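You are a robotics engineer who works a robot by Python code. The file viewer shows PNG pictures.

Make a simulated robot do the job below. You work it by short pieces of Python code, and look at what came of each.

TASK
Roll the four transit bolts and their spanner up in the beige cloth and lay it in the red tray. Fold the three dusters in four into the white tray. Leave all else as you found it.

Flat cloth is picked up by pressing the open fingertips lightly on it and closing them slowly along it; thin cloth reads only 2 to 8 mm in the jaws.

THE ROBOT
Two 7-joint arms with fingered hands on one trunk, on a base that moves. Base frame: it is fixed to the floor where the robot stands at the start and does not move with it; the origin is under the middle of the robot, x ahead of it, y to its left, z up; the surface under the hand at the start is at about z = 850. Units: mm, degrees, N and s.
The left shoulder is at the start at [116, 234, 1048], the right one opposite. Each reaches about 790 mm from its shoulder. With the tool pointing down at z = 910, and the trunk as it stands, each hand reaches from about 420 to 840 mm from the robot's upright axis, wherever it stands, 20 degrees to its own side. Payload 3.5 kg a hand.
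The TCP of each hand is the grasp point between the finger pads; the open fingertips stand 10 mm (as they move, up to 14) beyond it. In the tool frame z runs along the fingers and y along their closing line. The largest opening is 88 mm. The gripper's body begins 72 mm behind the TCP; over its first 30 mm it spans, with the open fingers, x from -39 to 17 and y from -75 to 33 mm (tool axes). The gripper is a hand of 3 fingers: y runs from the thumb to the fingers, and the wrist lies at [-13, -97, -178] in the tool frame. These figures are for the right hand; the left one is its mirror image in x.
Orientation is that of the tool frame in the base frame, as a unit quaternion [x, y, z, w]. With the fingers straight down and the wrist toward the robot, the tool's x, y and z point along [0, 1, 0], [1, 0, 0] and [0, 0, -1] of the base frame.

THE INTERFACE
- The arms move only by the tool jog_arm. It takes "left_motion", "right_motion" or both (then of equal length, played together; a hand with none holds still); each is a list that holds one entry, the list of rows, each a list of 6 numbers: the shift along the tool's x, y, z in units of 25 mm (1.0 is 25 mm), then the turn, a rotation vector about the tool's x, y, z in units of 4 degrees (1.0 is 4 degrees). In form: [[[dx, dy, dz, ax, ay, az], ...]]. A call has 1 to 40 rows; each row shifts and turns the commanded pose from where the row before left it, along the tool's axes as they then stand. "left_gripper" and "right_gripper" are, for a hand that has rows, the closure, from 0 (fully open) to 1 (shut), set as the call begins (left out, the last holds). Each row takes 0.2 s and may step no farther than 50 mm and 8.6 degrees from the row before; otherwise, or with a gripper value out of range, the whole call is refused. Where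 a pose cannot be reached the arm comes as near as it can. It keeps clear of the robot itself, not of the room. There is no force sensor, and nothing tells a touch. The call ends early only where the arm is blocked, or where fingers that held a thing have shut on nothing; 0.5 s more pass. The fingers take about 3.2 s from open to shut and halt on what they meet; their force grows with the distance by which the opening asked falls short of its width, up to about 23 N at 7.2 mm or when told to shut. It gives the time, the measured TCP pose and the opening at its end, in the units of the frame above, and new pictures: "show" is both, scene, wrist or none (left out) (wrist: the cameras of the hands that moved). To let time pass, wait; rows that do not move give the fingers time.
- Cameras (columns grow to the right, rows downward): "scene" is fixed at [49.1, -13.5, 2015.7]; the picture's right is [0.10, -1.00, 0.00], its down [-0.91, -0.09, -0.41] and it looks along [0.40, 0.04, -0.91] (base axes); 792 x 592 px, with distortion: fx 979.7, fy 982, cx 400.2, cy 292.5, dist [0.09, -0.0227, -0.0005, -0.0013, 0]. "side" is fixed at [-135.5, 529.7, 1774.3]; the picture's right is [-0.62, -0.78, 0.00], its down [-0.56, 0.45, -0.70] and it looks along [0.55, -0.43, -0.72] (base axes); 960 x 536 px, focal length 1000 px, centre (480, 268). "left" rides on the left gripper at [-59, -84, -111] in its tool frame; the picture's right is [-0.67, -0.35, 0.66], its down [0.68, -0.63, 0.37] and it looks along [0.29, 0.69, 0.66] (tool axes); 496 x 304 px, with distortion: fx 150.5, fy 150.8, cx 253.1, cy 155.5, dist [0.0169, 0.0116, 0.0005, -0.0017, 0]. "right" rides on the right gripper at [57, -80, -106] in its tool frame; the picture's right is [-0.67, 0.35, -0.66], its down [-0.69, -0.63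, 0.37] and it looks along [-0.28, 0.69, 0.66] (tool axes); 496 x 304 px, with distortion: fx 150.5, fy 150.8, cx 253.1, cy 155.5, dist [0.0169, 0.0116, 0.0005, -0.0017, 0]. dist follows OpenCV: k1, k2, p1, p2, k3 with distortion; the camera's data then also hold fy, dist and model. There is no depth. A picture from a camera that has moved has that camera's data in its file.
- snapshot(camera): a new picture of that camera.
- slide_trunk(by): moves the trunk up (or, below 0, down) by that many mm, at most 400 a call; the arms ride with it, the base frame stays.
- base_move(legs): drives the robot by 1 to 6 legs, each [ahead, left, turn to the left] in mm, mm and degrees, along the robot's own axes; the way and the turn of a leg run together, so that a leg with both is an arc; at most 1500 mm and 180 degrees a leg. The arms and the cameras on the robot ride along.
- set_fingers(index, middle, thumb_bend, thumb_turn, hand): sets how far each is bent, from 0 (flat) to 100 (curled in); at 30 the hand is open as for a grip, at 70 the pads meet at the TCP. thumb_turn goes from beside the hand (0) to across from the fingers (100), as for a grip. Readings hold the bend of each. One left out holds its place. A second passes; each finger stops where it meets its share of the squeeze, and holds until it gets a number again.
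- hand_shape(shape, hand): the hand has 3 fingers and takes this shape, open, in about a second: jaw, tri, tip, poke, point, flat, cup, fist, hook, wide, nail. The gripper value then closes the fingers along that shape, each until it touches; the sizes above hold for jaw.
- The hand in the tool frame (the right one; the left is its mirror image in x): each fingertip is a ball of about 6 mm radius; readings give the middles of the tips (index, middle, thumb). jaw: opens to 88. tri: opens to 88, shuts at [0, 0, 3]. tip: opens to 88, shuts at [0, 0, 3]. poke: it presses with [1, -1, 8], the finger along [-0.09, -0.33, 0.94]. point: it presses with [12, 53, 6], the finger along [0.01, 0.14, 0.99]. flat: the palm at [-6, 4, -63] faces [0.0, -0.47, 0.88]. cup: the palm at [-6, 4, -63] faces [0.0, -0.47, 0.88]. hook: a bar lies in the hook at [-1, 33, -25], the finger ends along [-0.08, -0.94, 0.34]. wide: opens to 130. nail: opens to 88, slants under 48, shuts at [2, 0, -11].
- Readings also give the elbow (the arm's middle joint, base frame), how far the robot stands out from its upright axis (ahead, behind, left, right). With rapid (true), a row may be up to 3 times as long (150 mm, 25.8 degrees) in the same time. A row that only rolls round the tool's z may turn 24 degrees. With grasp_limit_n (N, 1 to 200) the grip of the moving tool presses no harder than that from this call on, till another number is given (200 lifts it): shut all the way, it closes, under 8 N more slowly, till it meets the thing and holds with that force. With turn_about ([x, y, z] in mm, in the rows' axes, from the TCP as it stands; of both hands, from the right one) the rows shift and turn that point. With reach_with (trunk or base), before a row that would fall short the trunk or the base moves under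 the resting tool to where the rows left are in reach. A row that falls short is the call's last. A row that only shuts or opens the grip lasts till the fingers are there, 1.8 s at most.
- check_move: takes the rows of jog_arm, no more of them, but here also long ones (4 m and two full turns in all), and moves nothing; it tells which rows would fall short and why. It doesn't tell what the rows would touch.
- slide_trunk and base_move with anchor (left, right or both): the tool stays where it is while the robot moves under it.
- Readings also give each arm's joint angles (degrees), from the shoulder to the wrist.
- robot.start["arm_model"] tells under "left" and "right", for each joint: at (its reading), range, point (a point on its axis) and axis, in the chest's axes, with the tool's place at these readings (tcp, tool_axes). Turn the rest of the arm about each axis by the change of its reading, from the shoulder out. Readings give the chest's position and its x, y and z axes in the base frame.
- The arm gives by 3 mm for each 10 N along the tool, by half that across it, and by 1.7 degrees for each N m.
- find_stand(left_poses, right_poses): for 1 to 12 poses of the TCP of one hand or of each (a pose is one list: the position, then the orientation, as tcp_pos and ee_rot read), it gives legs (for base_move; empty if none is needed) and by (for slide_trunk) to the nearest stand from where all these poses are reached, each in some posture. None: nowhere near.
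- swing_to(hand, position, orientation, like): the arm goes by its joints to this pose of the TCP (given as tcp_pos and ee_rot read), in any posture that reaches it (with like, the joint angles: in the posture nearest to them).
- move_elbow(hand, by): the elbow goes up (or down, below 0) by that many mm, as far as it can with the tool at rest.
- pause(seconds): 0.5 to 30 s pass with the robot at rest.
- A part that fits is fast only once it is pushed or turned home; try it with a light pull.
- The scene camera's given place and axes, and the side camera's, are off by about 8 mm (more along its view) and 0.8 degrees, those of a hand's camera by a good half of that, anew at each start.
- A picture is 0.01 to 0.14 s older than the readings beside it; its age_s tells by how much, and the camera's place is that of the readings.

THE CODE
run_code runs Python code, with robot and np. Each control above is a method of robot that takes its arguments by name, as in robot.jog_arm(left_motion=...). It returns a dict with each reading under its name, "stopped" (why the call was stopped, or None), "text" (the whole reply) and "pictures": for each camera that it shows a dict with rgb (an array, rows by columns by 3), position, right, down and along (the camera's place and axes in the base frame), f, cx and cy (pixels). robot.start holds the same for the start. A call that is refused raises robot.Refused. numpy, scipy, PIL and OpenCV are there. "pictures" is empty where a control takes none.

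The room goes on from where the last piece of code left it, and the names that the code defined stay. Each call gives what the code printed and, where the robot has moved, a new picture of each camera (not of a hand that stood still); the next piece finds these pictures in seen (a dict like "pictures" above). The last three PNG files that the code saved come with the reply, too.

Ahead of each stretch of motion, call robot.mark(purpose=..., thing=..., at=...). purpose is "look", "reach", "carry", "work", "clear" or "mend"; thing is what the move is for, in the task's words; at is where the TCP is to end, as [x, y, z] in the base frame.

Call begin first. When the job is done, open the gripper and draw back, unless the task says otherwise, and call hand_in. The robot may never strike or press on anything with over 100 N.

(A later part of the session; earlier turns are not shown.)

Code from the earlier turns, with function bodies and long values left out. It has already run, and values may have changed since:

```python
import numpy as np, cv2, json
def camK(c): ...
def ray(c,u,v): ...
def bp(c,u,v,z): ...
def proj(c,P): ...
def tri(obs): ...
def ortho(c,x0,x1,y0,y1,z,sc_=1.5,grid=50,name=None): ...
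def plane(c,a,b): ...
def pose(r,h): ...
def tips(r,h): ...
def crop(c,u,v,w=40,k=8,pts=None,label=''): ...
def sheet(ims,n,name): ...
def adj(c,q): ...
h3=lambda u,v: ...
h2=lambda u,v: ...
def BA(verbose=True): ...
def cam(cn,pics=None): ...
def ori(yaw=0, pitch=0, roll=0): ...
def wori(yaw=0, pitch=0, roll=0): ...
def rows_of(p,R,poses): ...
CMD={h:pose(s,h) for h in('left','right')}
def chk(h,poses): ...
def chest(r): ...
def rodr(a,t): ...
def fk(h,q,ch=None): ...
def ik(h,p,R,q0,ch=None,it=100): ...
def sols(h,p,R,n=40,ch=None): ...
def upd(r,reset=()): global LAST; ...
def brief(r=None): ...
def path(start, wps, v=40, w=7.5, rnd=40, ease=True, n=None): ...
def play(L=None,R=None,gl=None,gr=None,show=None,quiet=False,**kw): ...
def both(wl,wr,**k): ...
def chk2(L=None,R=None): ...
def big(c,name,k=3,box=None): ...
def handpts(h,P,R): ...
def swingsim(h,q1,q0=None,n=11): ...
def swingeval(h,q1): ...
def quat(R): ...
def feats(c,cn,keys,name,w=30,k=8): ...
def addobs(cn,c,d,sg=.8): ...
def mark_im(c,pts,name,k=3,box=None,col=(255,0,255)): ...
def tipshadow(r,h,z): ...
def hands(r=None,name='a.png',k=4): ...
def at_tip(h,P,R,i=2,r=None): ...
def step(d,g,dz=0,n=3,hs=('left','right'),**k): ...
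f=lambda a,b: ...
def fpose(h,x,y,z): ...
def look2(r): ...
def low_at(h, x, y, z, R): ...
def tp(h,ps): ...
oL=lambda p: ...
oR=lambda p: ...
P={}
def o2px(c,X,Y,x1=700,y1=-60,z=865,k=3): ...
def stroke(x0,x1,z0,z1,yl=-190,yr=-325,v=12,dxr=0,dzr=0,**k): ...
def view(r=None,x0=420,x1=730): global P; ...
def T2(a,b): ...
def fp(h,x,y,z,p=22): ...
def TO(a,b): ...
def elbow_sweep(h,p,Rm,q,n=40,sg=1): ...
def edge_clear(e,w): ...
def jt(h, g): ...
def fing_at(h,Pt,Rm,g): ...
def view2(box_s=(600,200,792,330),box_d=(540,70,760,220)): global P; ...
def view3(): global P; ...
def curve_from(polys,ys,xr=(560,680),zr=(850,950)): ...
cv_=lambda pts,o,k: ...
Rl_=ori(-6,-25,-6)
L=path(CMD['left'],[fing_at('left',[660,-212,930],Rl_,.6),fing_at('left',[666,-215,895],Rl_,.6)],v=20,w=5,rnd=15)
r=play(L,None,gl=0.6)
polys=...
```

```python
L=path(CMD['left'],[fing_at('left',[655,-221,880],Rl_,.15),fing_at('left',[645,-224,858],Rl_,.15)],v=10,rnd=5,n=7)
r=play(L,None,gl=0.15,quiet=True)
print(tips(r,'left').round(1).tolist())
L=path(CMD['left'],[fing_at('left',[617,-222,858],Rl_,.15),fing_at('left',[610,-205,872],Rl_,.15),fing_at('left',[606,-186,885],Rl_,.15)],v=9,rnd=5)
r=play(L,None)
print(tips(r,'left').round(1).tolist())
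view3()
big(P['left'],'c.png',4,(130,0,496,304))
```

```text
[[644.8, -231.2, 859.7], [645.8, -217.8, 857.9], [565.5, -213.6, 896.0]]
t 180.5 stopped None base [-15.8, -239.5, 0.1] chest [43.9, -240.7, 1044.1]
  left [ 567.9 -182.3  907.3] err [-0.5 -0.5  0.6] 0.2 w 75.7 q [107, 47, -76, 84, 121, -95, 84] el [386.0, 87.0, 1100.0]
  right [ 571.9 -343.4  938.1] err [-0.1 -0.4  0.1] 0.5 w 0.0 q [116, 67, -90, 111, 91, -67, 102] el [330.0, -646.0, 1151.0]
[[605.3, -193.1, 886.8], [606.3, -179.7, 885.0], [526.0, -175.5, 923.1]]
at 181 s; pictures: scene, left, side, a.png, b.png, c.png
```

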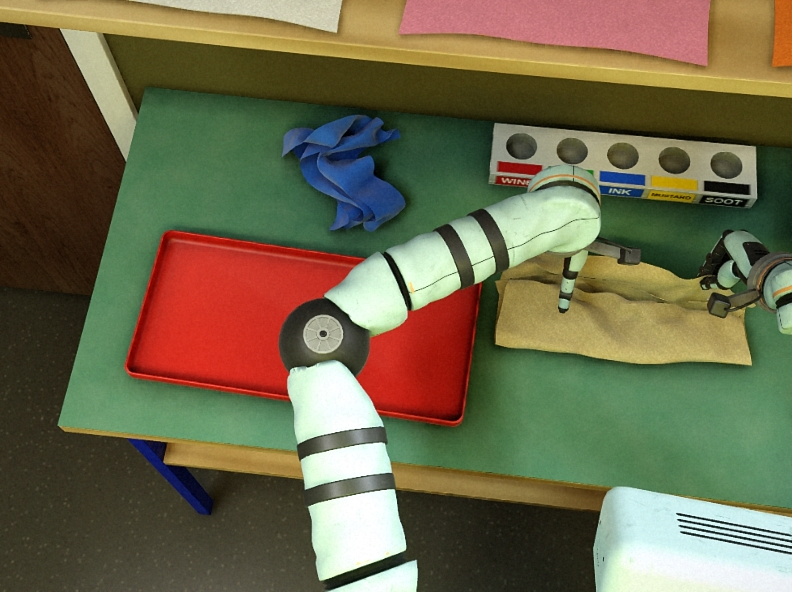

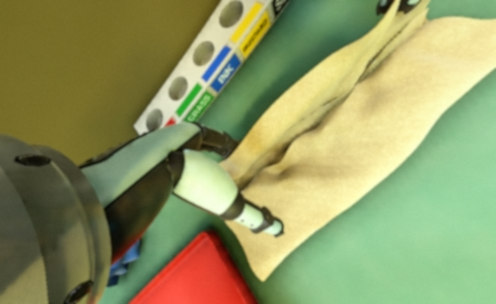

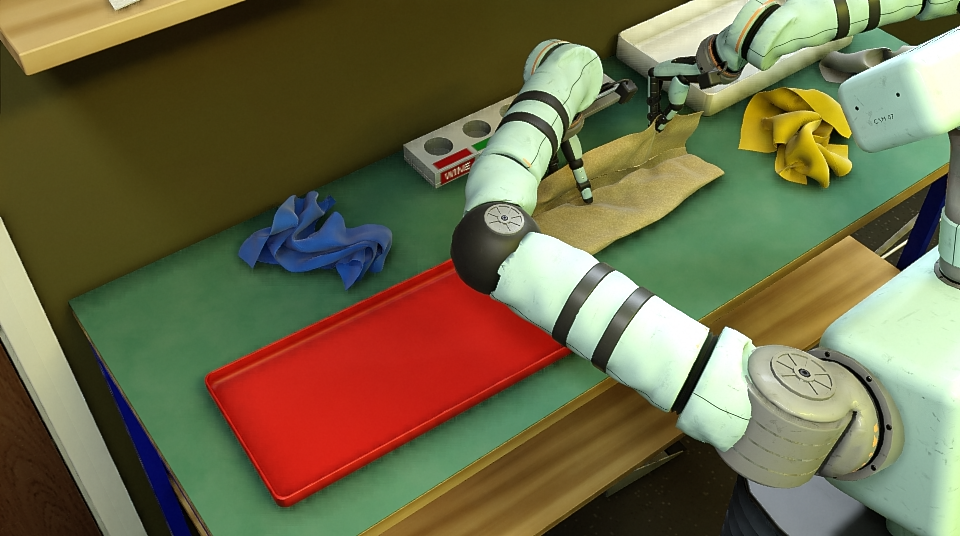

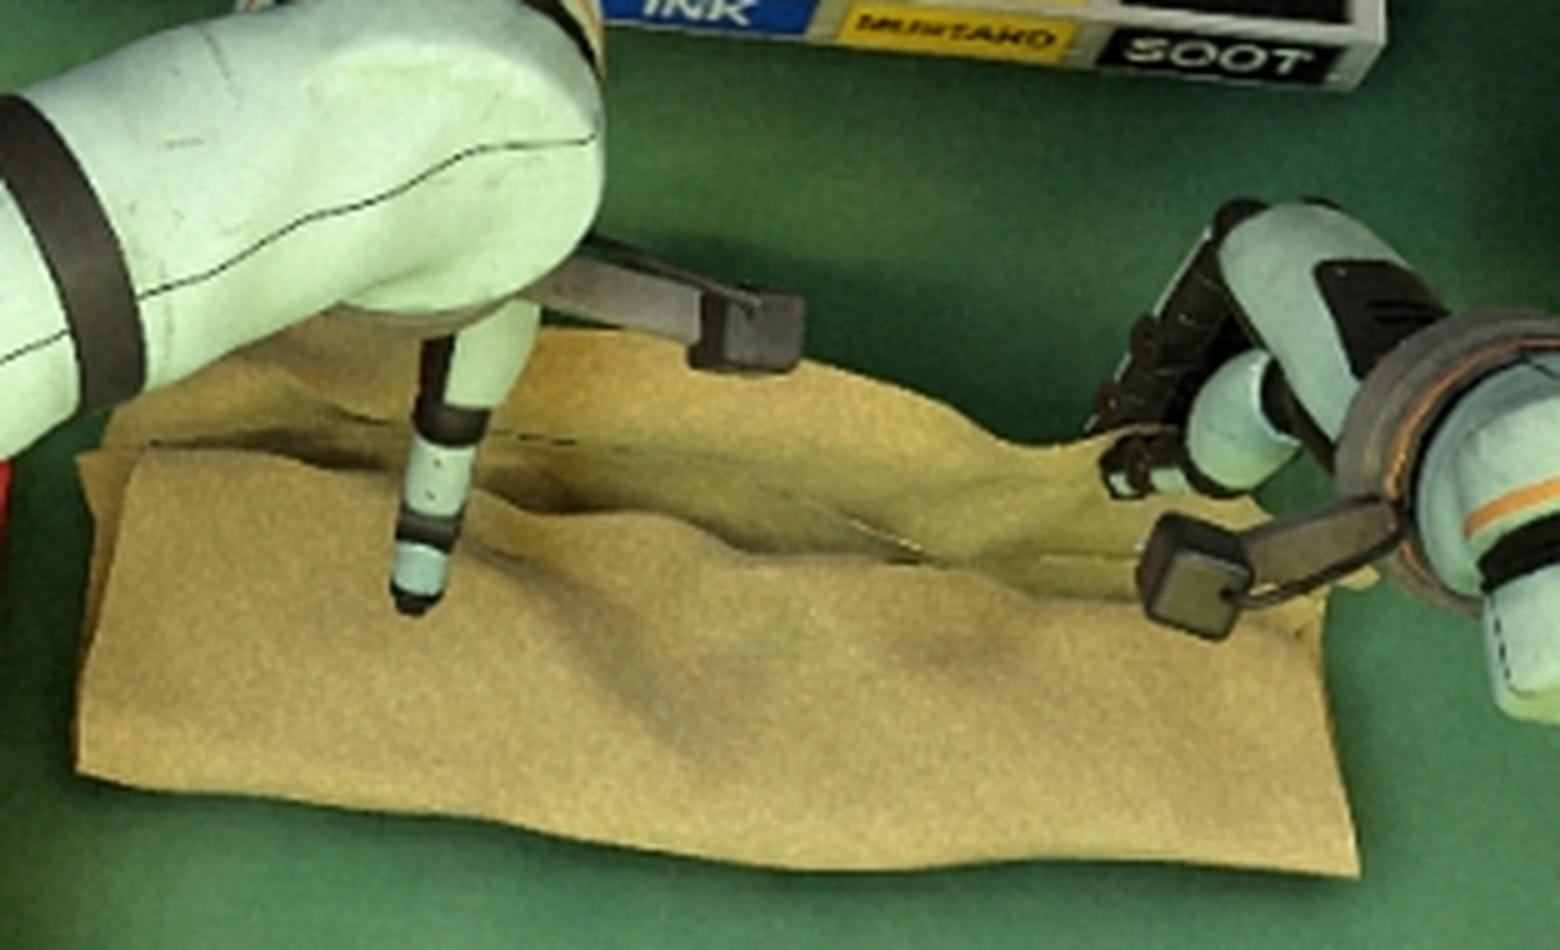

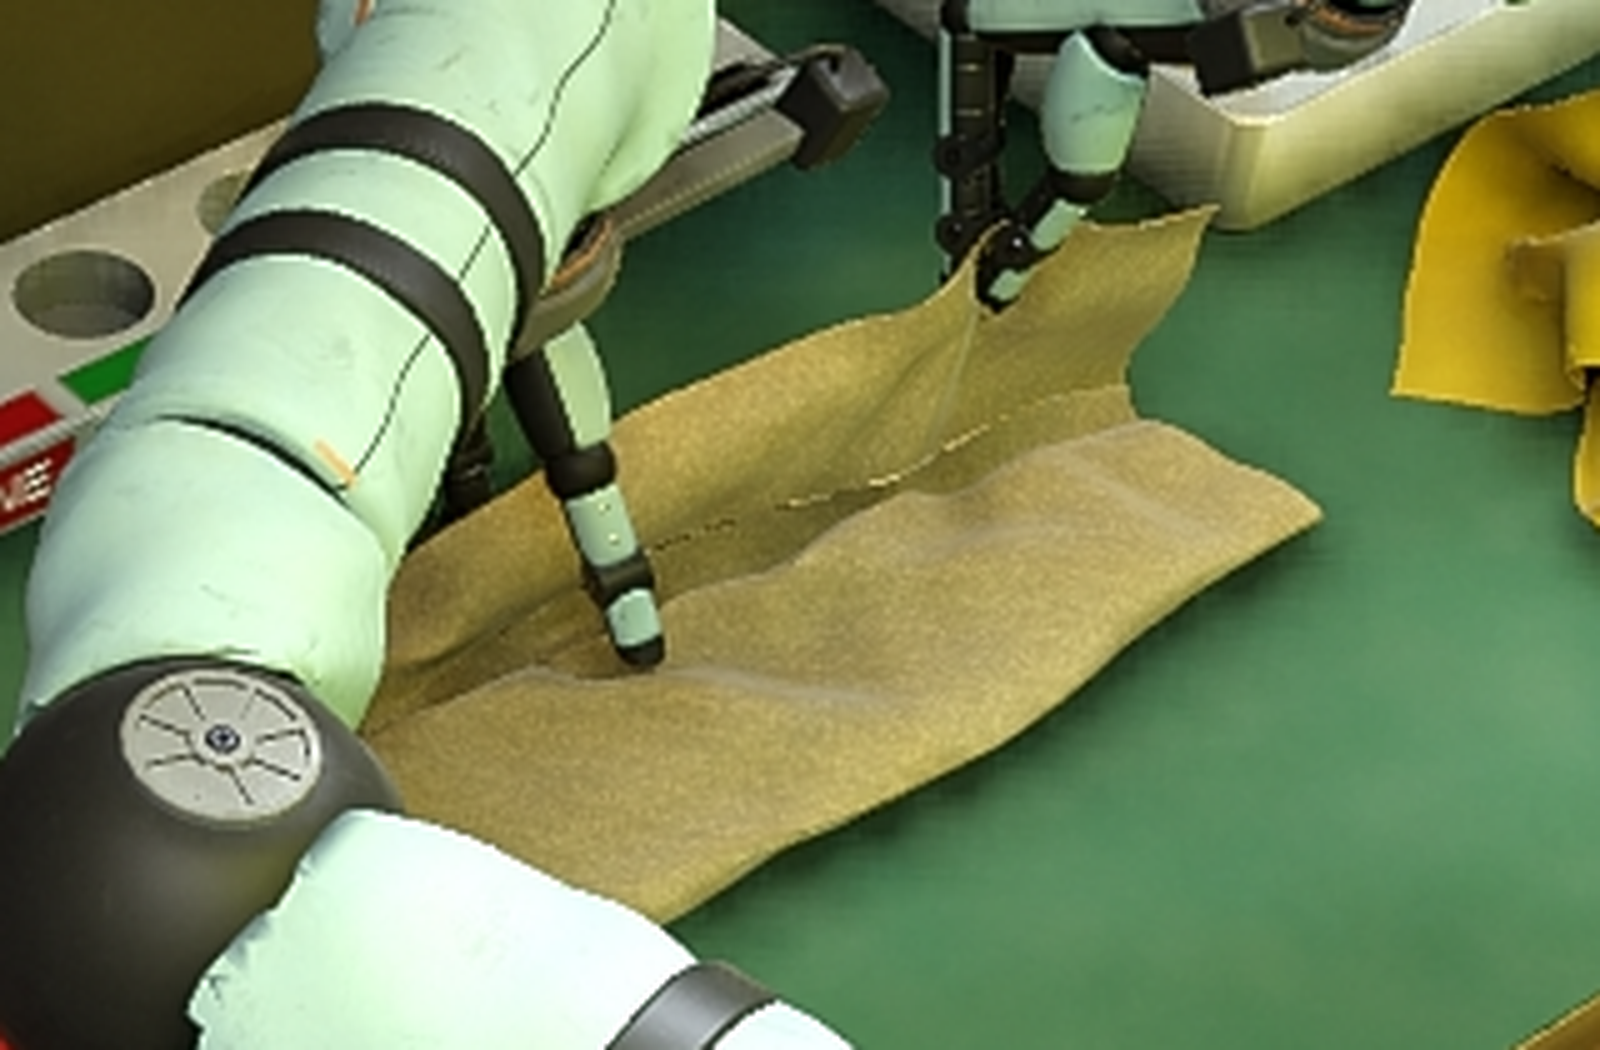

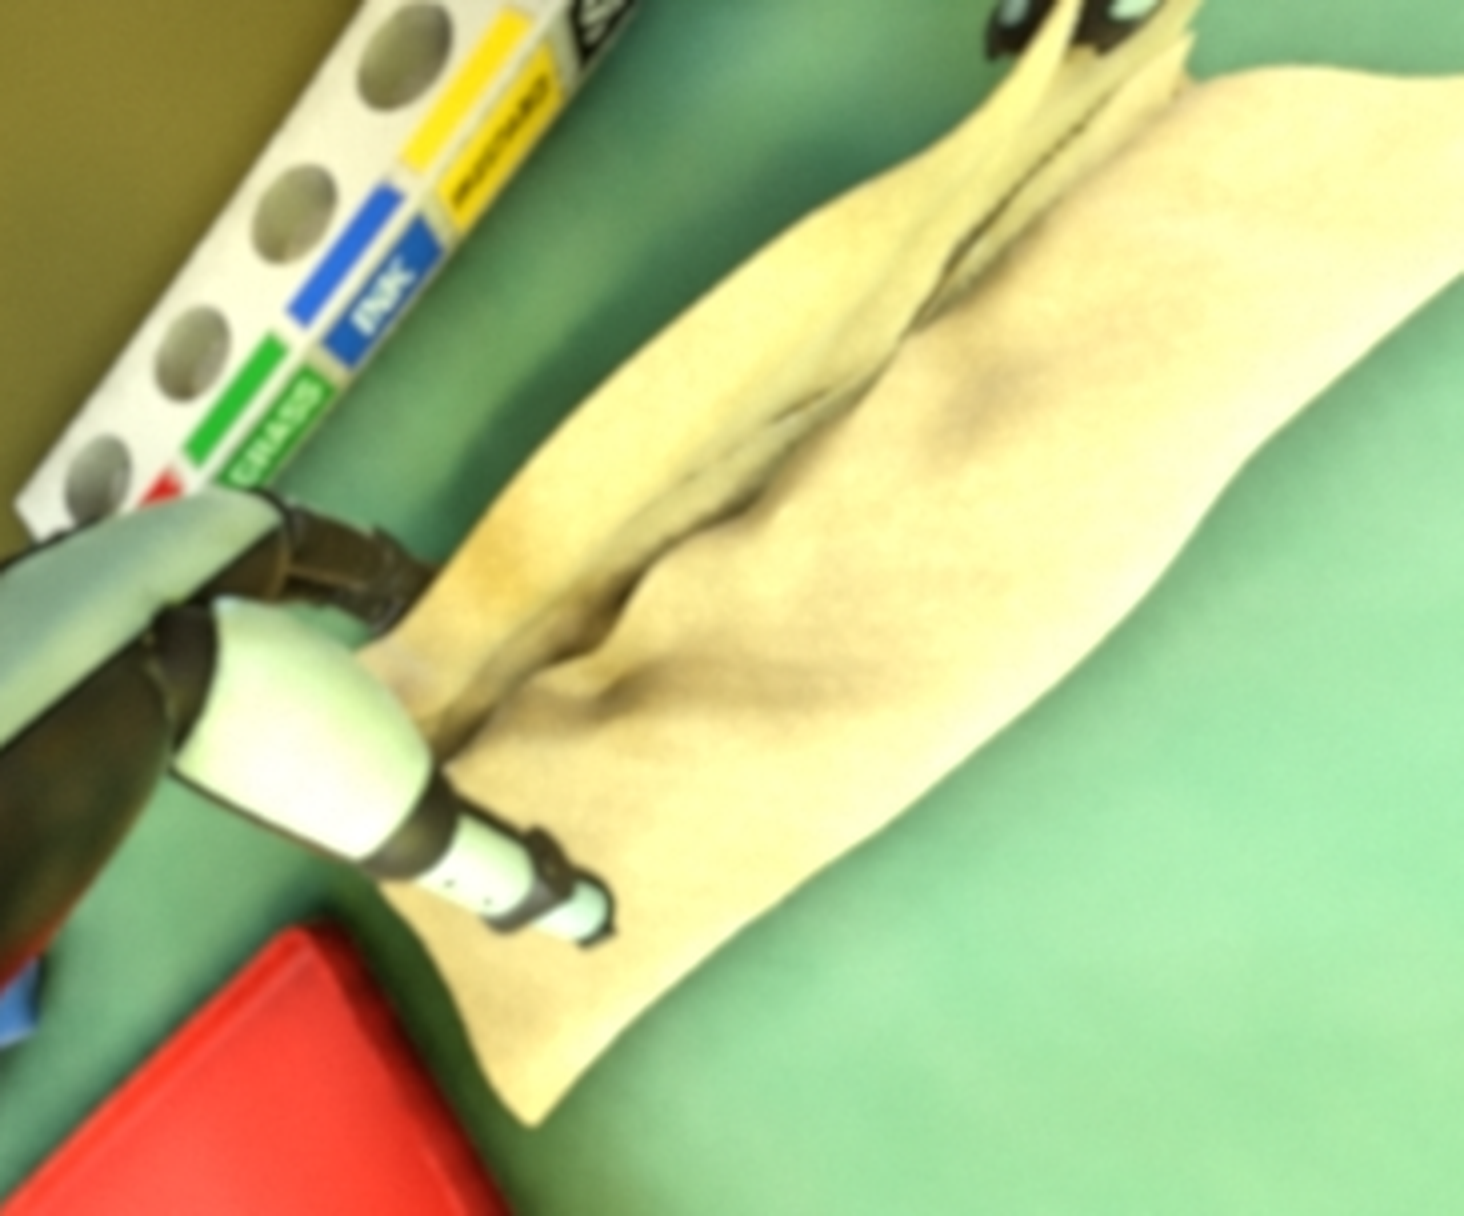

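```python
N=14; L=[]
A=np.array([606,-186,885.]); B=np.array([594,-172,908.])
for i in range(N):
    u=min(1,(i+1)/9); g=min(1,.15+.0625*(i+1))
    L.append(fing_at('left',A+(B-A)*u+np.array([3,0,0])*np.sin(np.pi*u),Rl_,g))
r=play(L,None,gl=1.0)
print(tips(r,'left').round(1).tolist())
view3()
```

```text
t 183.9 stopped None base [-15.8, -239.5, 0.1] chest [44.0, -240.7, 1044.1]
  left [ 589.3 -173.5  914.4] err [-0.7 -0.5  0.4] 0.2 w 0.0 q [108, 46, -75, 77, 122, -96, 79] el [388.0, 80.0, 1099.0]
  right [ 571.9 -343.4  938.1] err [-0.1 -0.4  0.1] 0.5 w 0.0 q [116, 67, -90, 111, 91, -67, 102] el [330.0, -646.0, 1151.0]
[[589.0, -178.5, 909.9], [591.2, -164.9, 910.0], [582.7, -173.0, 914.4]]
at 184 s; pictures: scene, left, side, a.png, b.png, c.png
```

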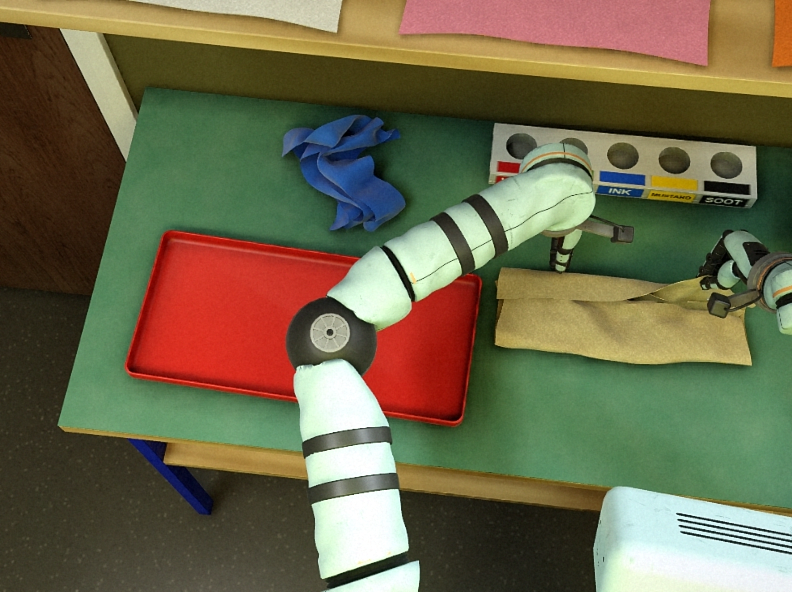

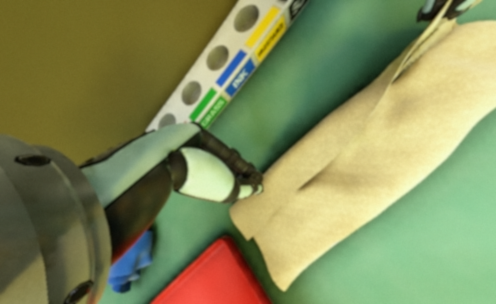

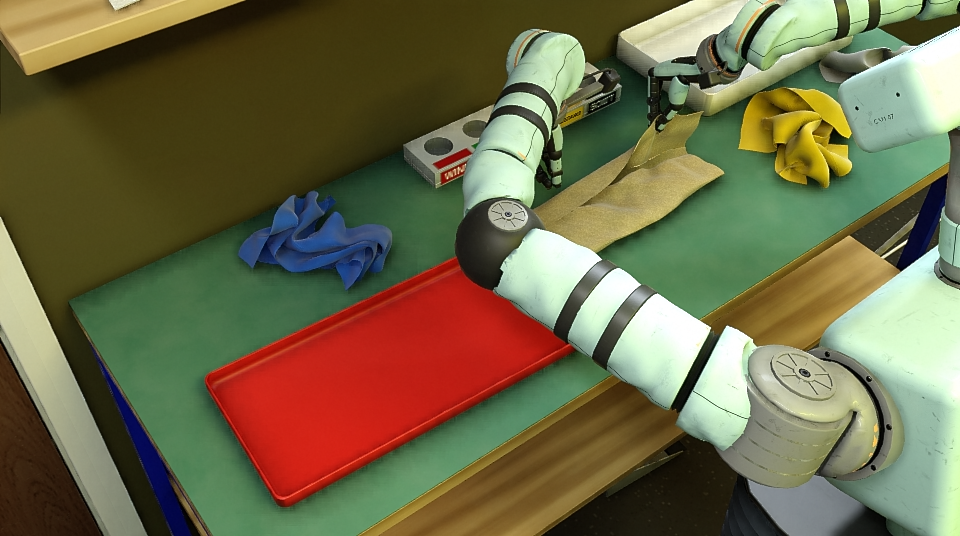

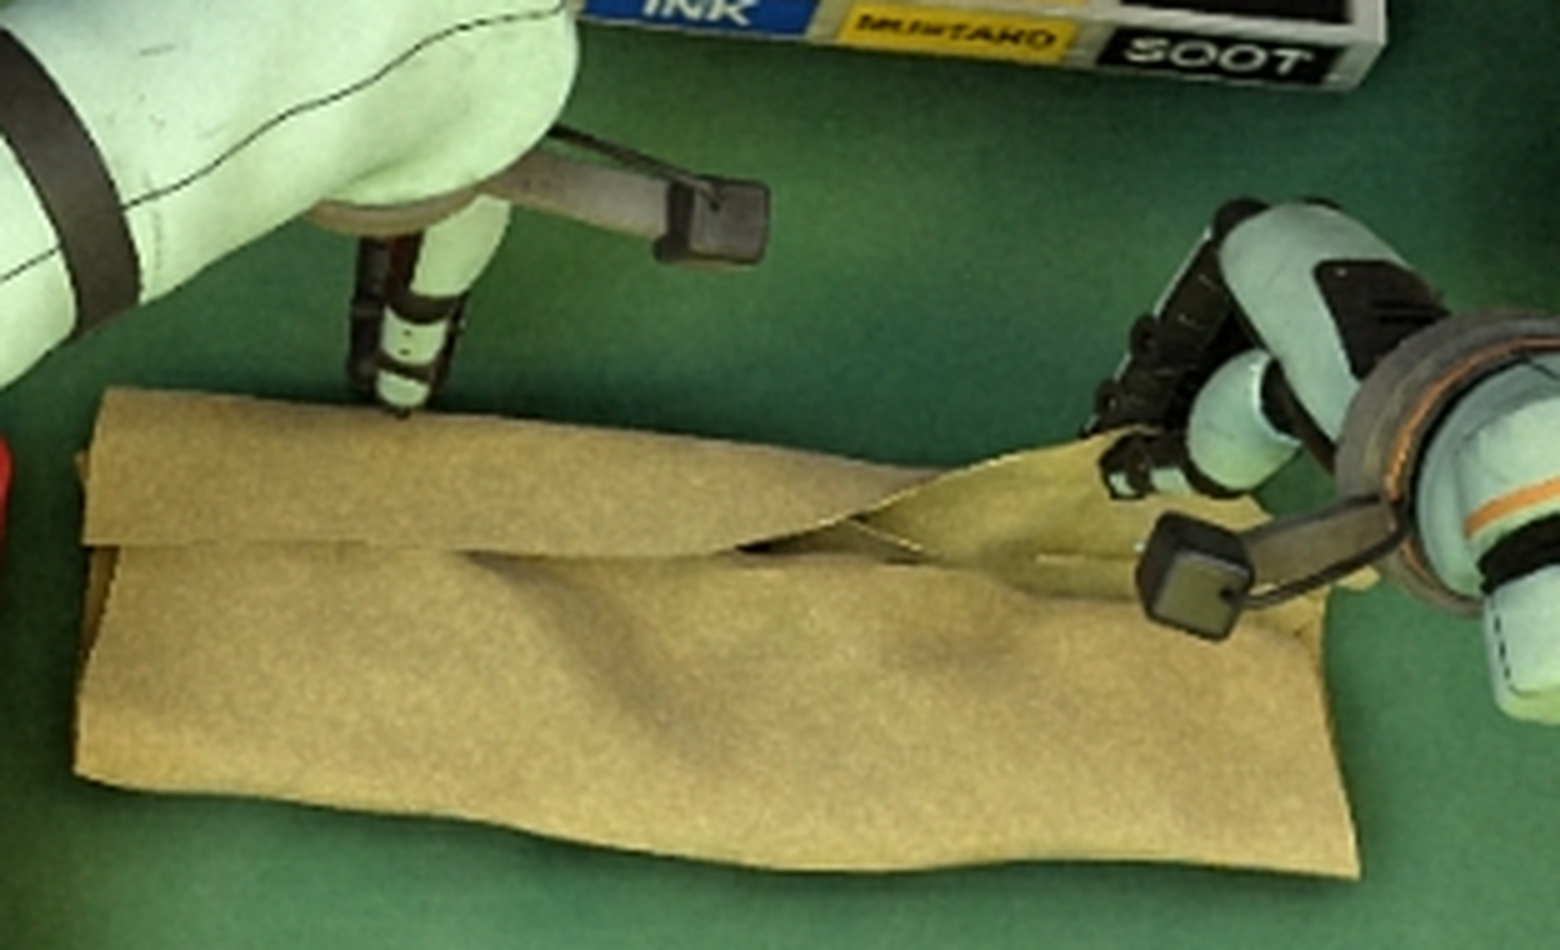

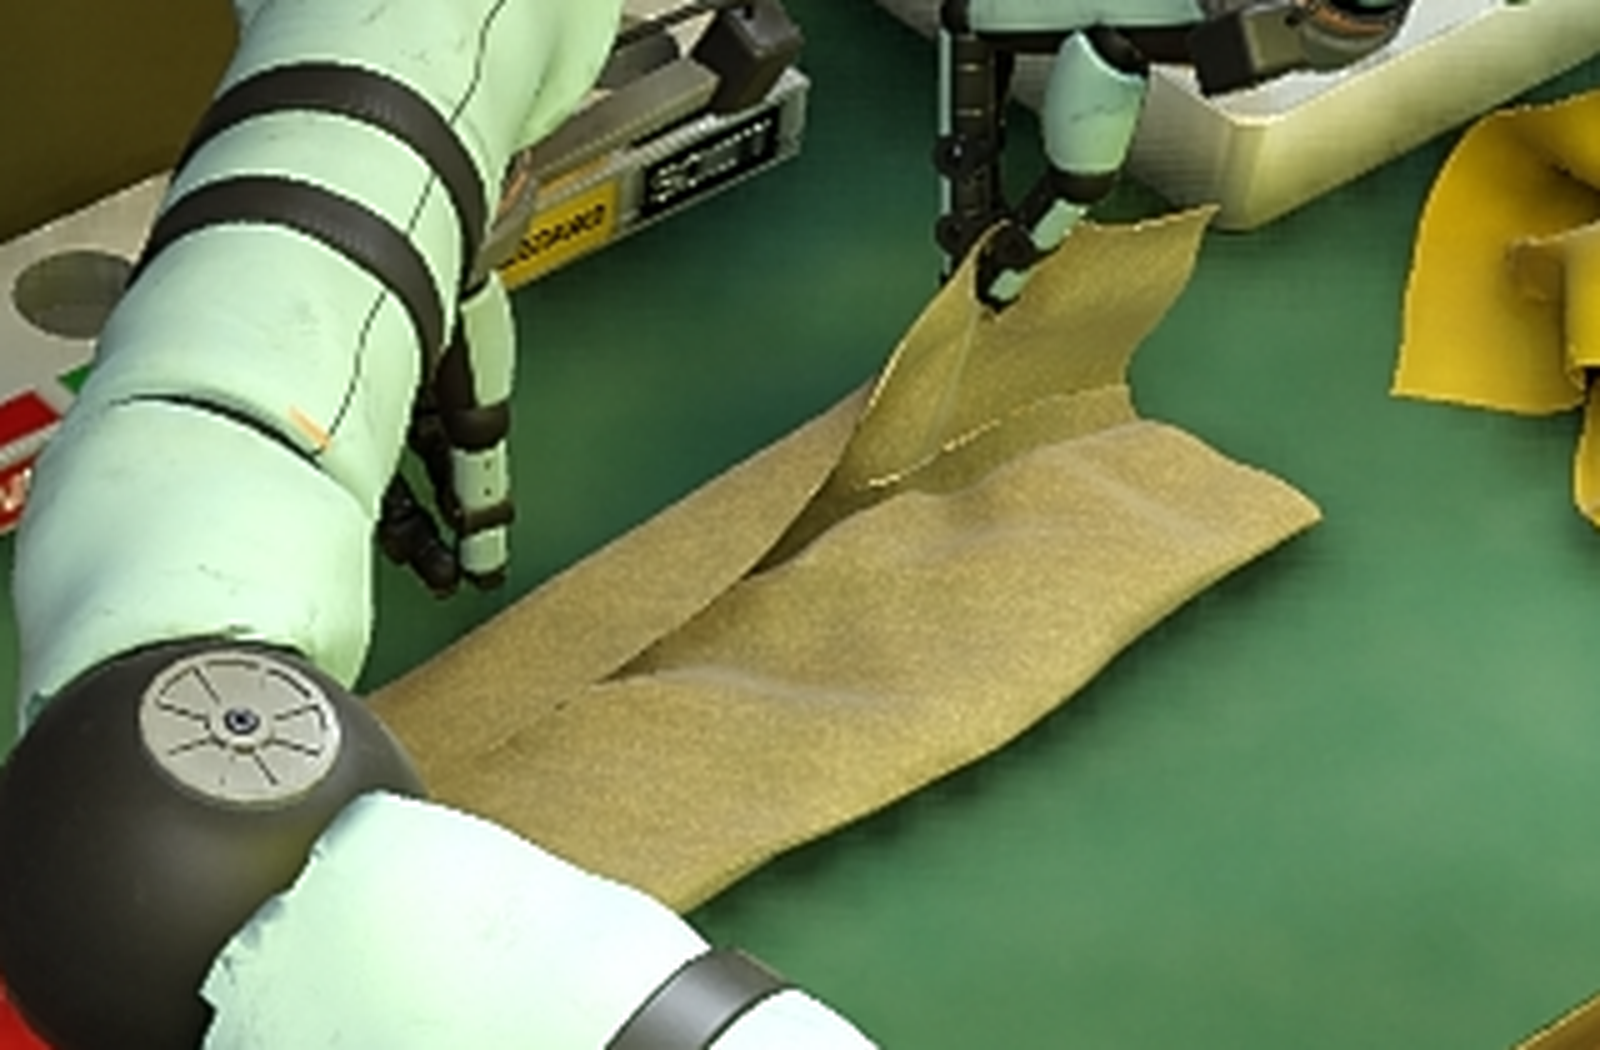

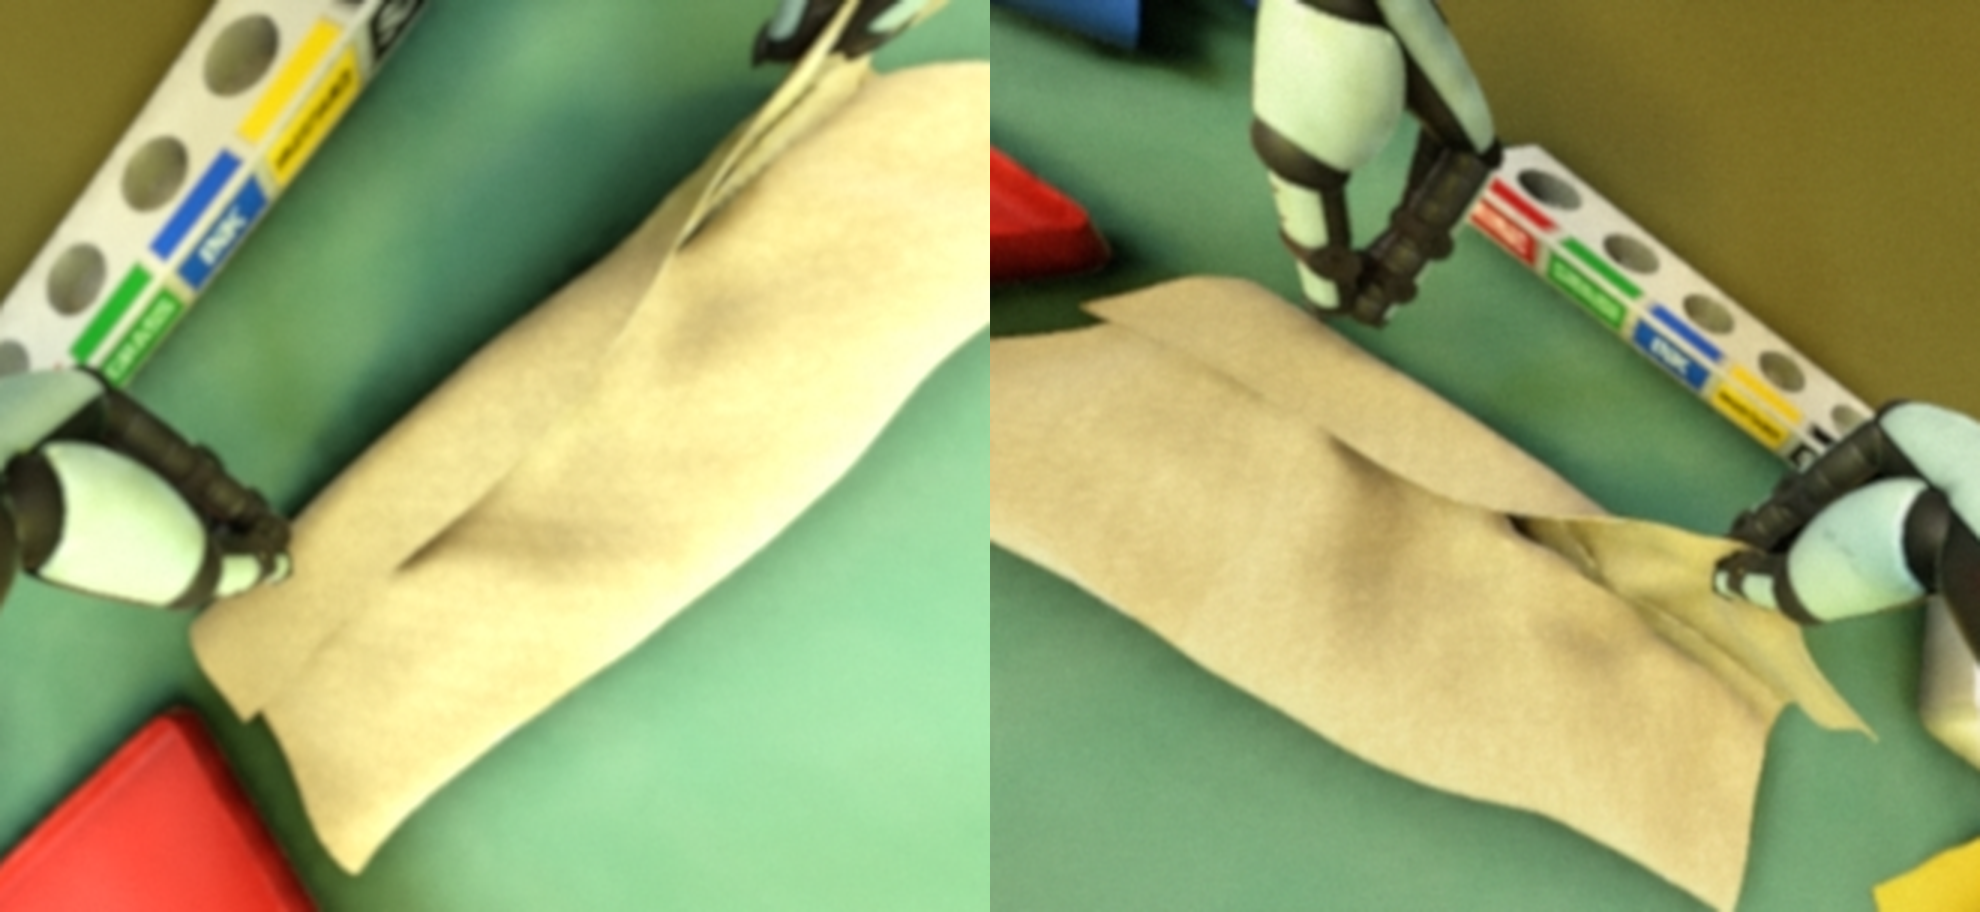

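```python
robot.mark(purpose='work',thing='beige cloth (bring the tail over the roll)',at=[488,-343,890])
wr=[(np.array([530,-344,926.]),ori(0,18,14)),(np.array([488,-344,892.]),ori(0,35,14))]
wl=[(np.array([565,-175,935.]),ori(-5,-8,-10)),(np.array([525,-185,925.]),ori(-4,15,-14))]
L,R=both(wl,wr,v=13,w=5.5,rnd=15)
print(chk2(L,R),len(L))
r=play(L,R,gl=0.45)
print(tips(r,'right').round(1).tolist())
view3()
```

```text
every row is in reach 9
t 186.4 stopped None base [-15.8, -239.5, 0.1] chest [44.1, -240.5, 1042.9]
  left [ 524.6 -185.6  925.4] err [-0.4 -0.6  0.4] 0.3 w 47.3 q [103, 61, -76, 129, 68, -88, 129] el [352.0, 157.0, 1095.0]
  right [ 489.4 -343.3  891.3] err [ 1.4  0.7 -0.7] 0.2 w 0.0 q [111, 60, -108, 144, 47, -116, 173] el [357.0, -624.0, 1116.0]
[[489.8, -337.9, 890.4], [489.4, -351.9, 885.7], [485.8, -342.8, 885.3]]
at 186 s; pictures: scene, right, left, side, a.png, b.png, c.png
```

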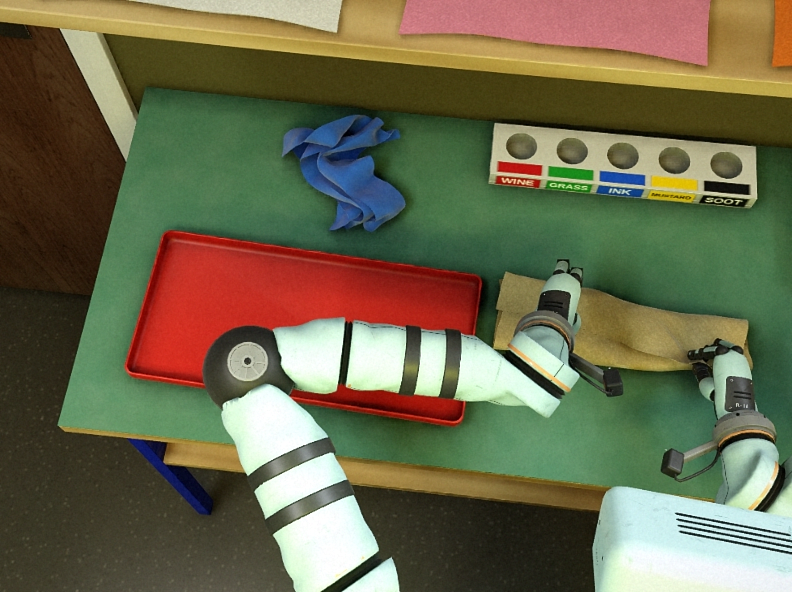

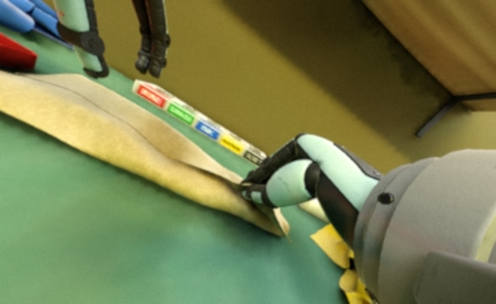

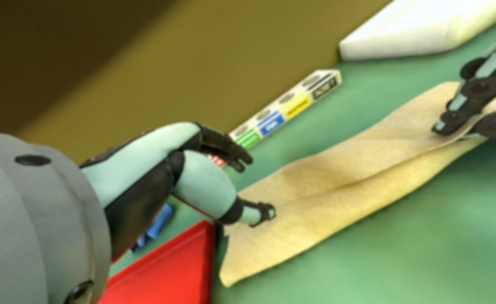

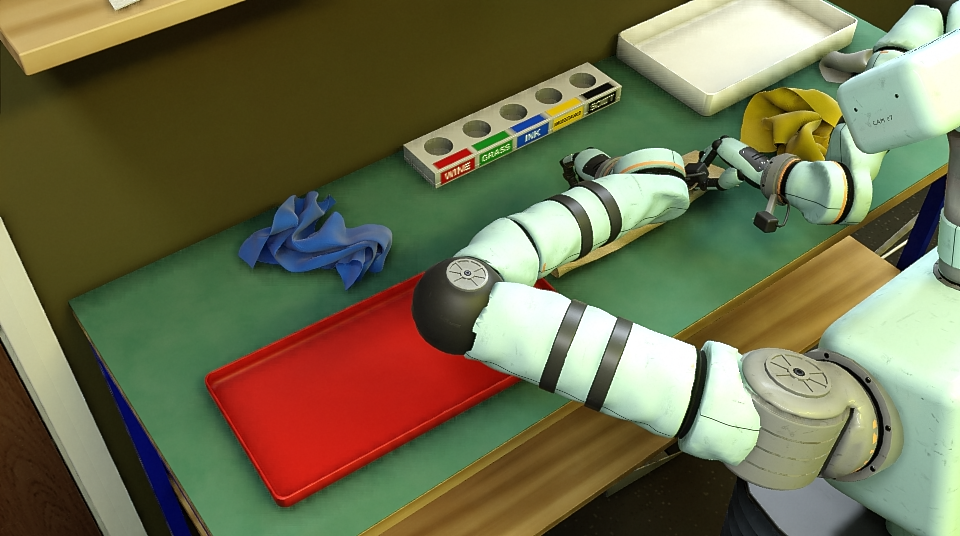

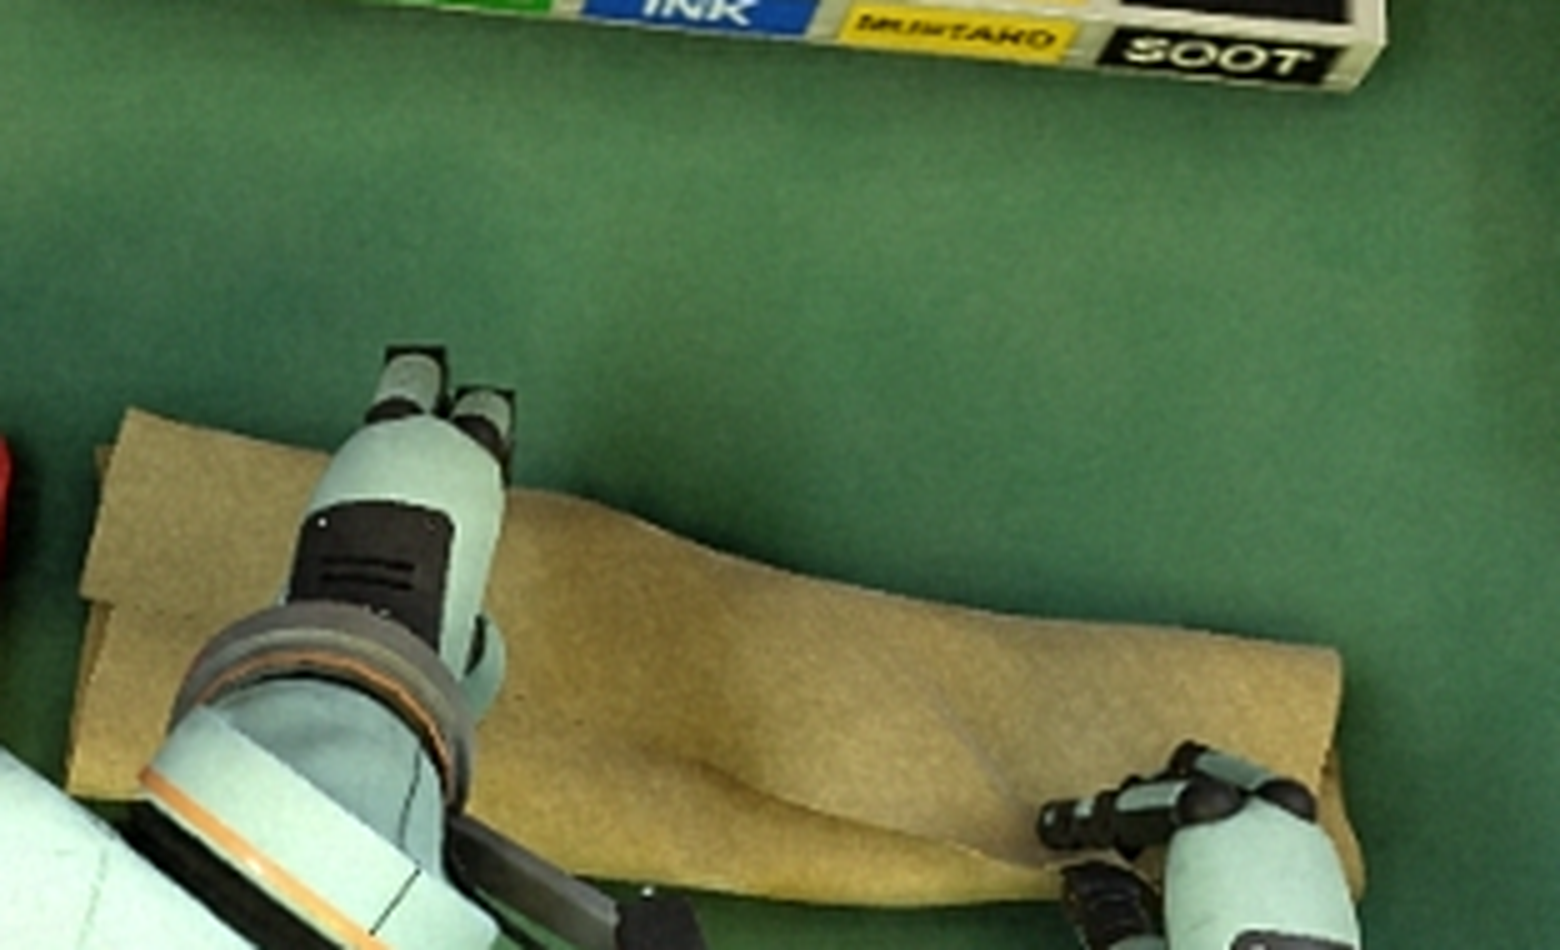

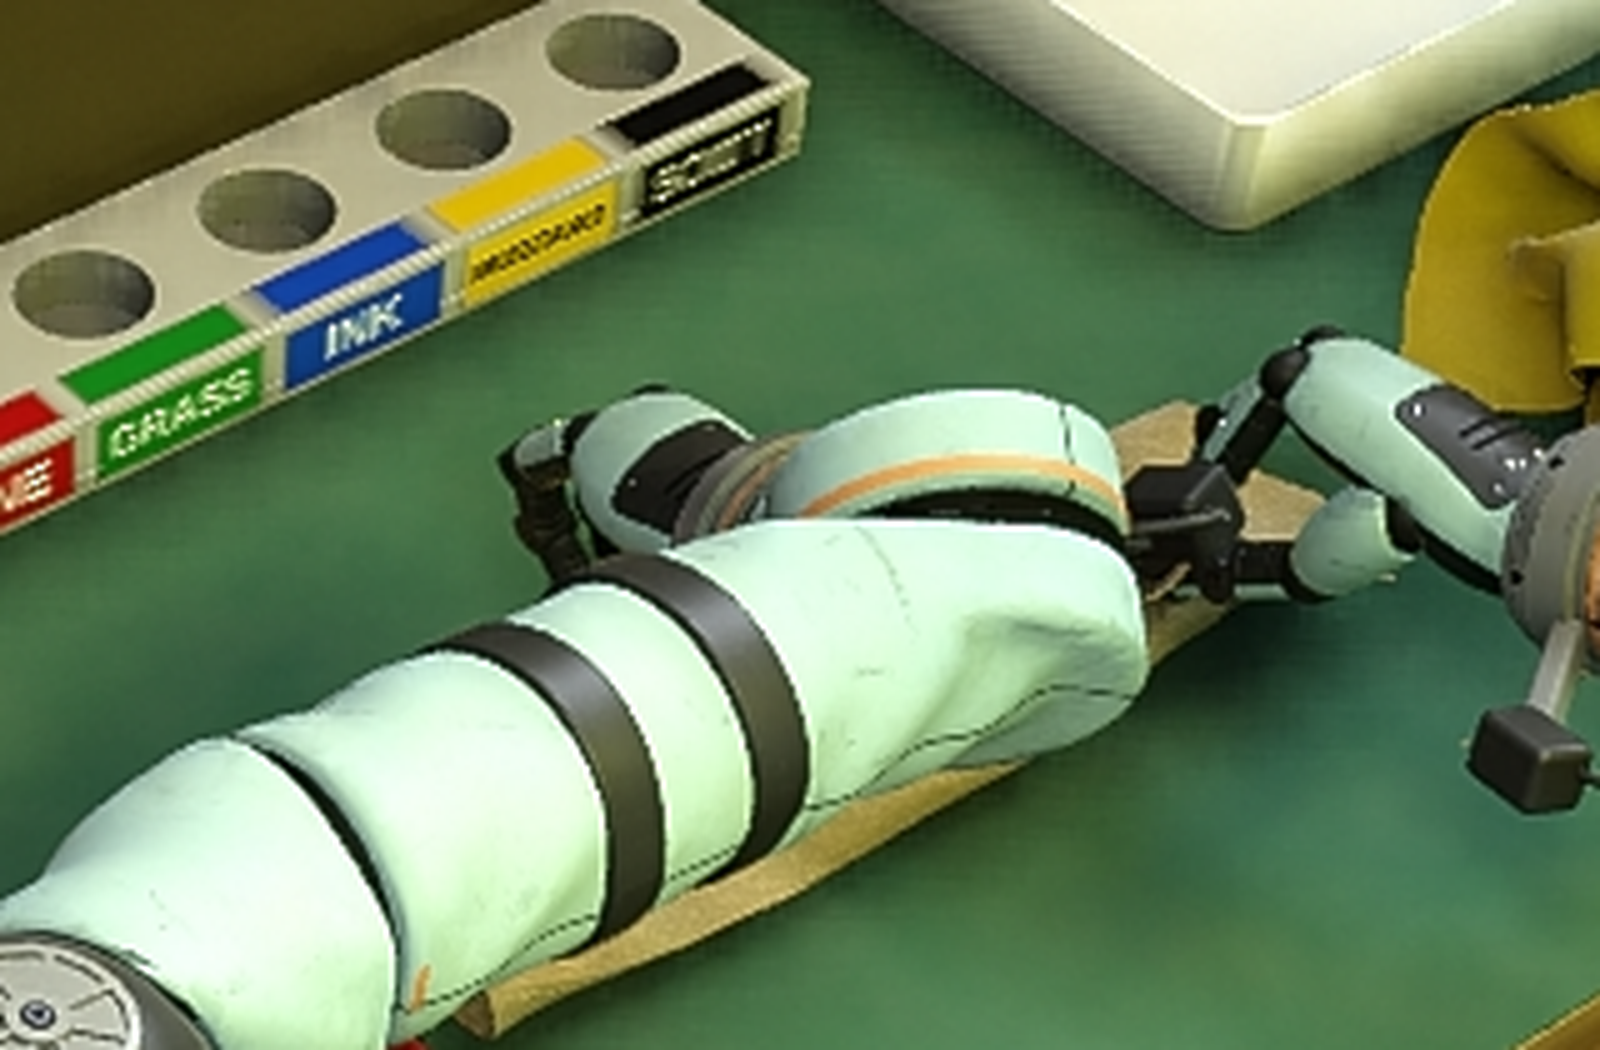

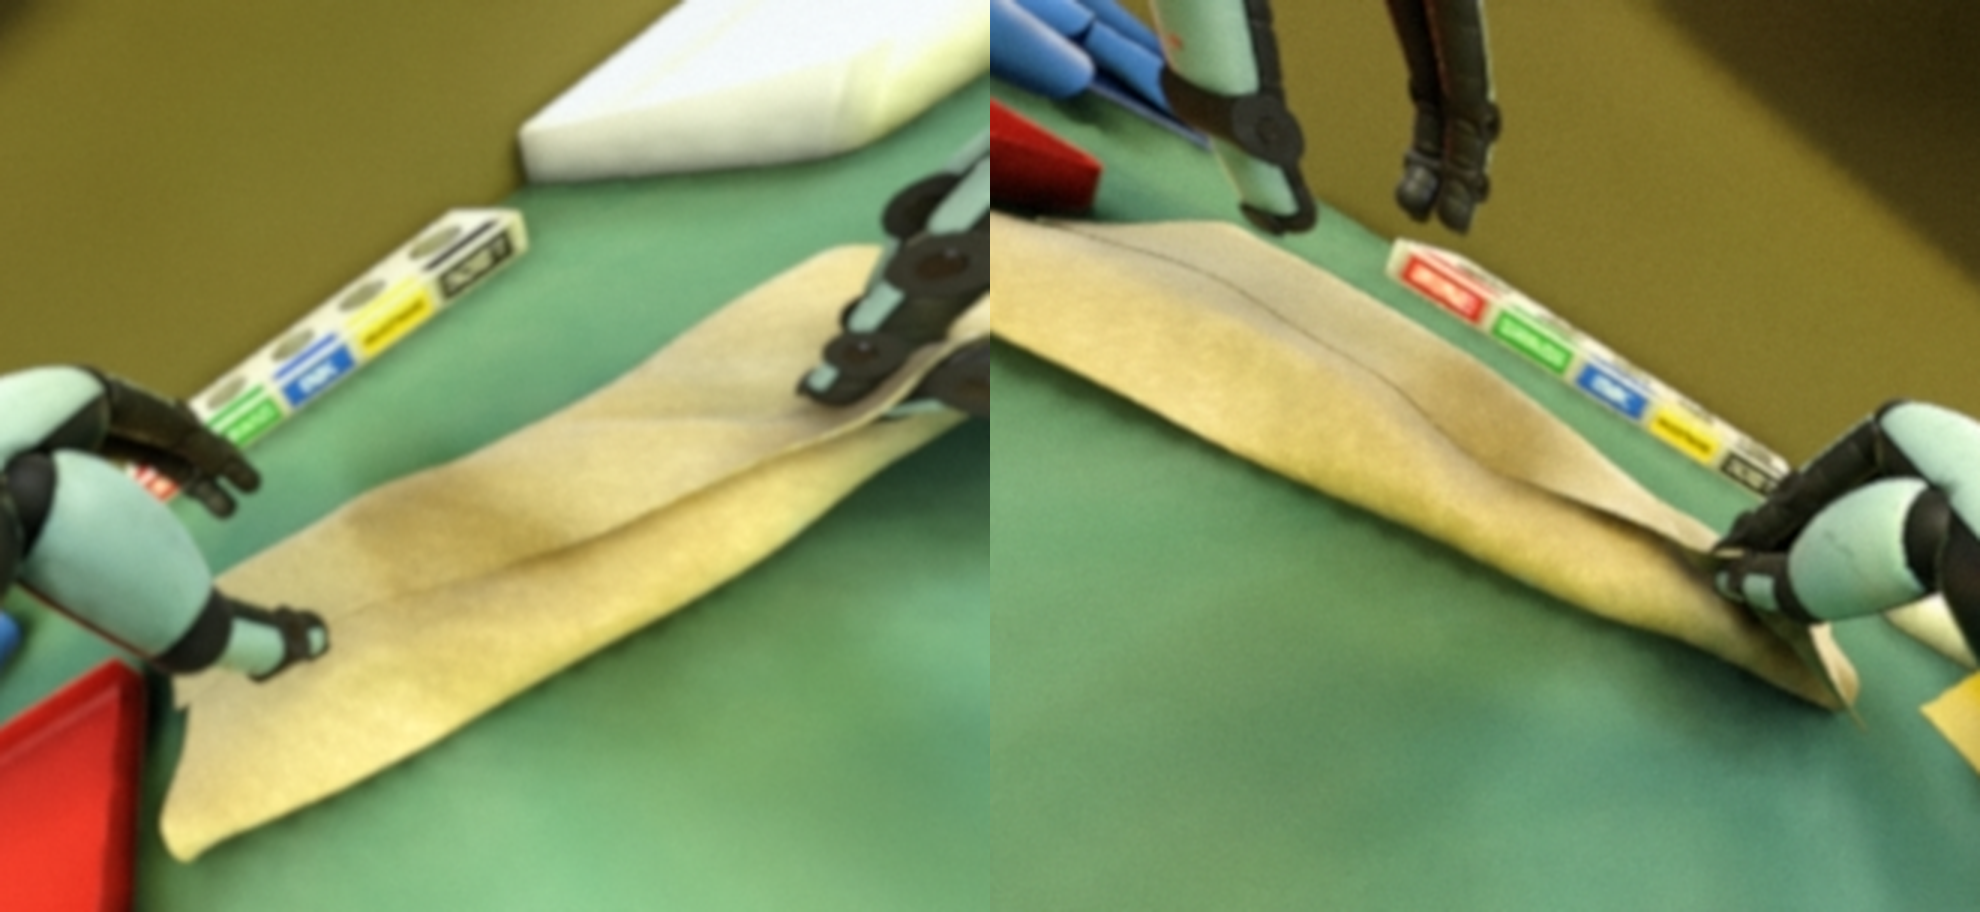

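```python
cs=cam('scene',P); cl=cam('left',P); cr=cam('right',P)
def TS(a,b):
    p,e=tri([(cs,480+a[0]/5-.5,190+a[1]/5-.5),(cl,166+b[0]/3-.5,b[1]/3-.5)]); return p.round(1),round(float(e[0]),1)
print('corner',TS((82,596),(176,709)),'rear corner',TS((70,792),(187,860)))
big(P['left'],'a.png',10,(200,170,330,300))
big(P['right'],'b.png',8,(0,40,200,170))
ortho(cs,440,640,-440,-70,875,sc_=4,grid=20,name='c.png')
```

```text
corner (array([ 545. , -100.6,  859.6]), 0.7) rear corner (array([491.4, -99.8, 857.9]), 0.2)
at 186 s; pictures: a.png, b.png, c.png
```

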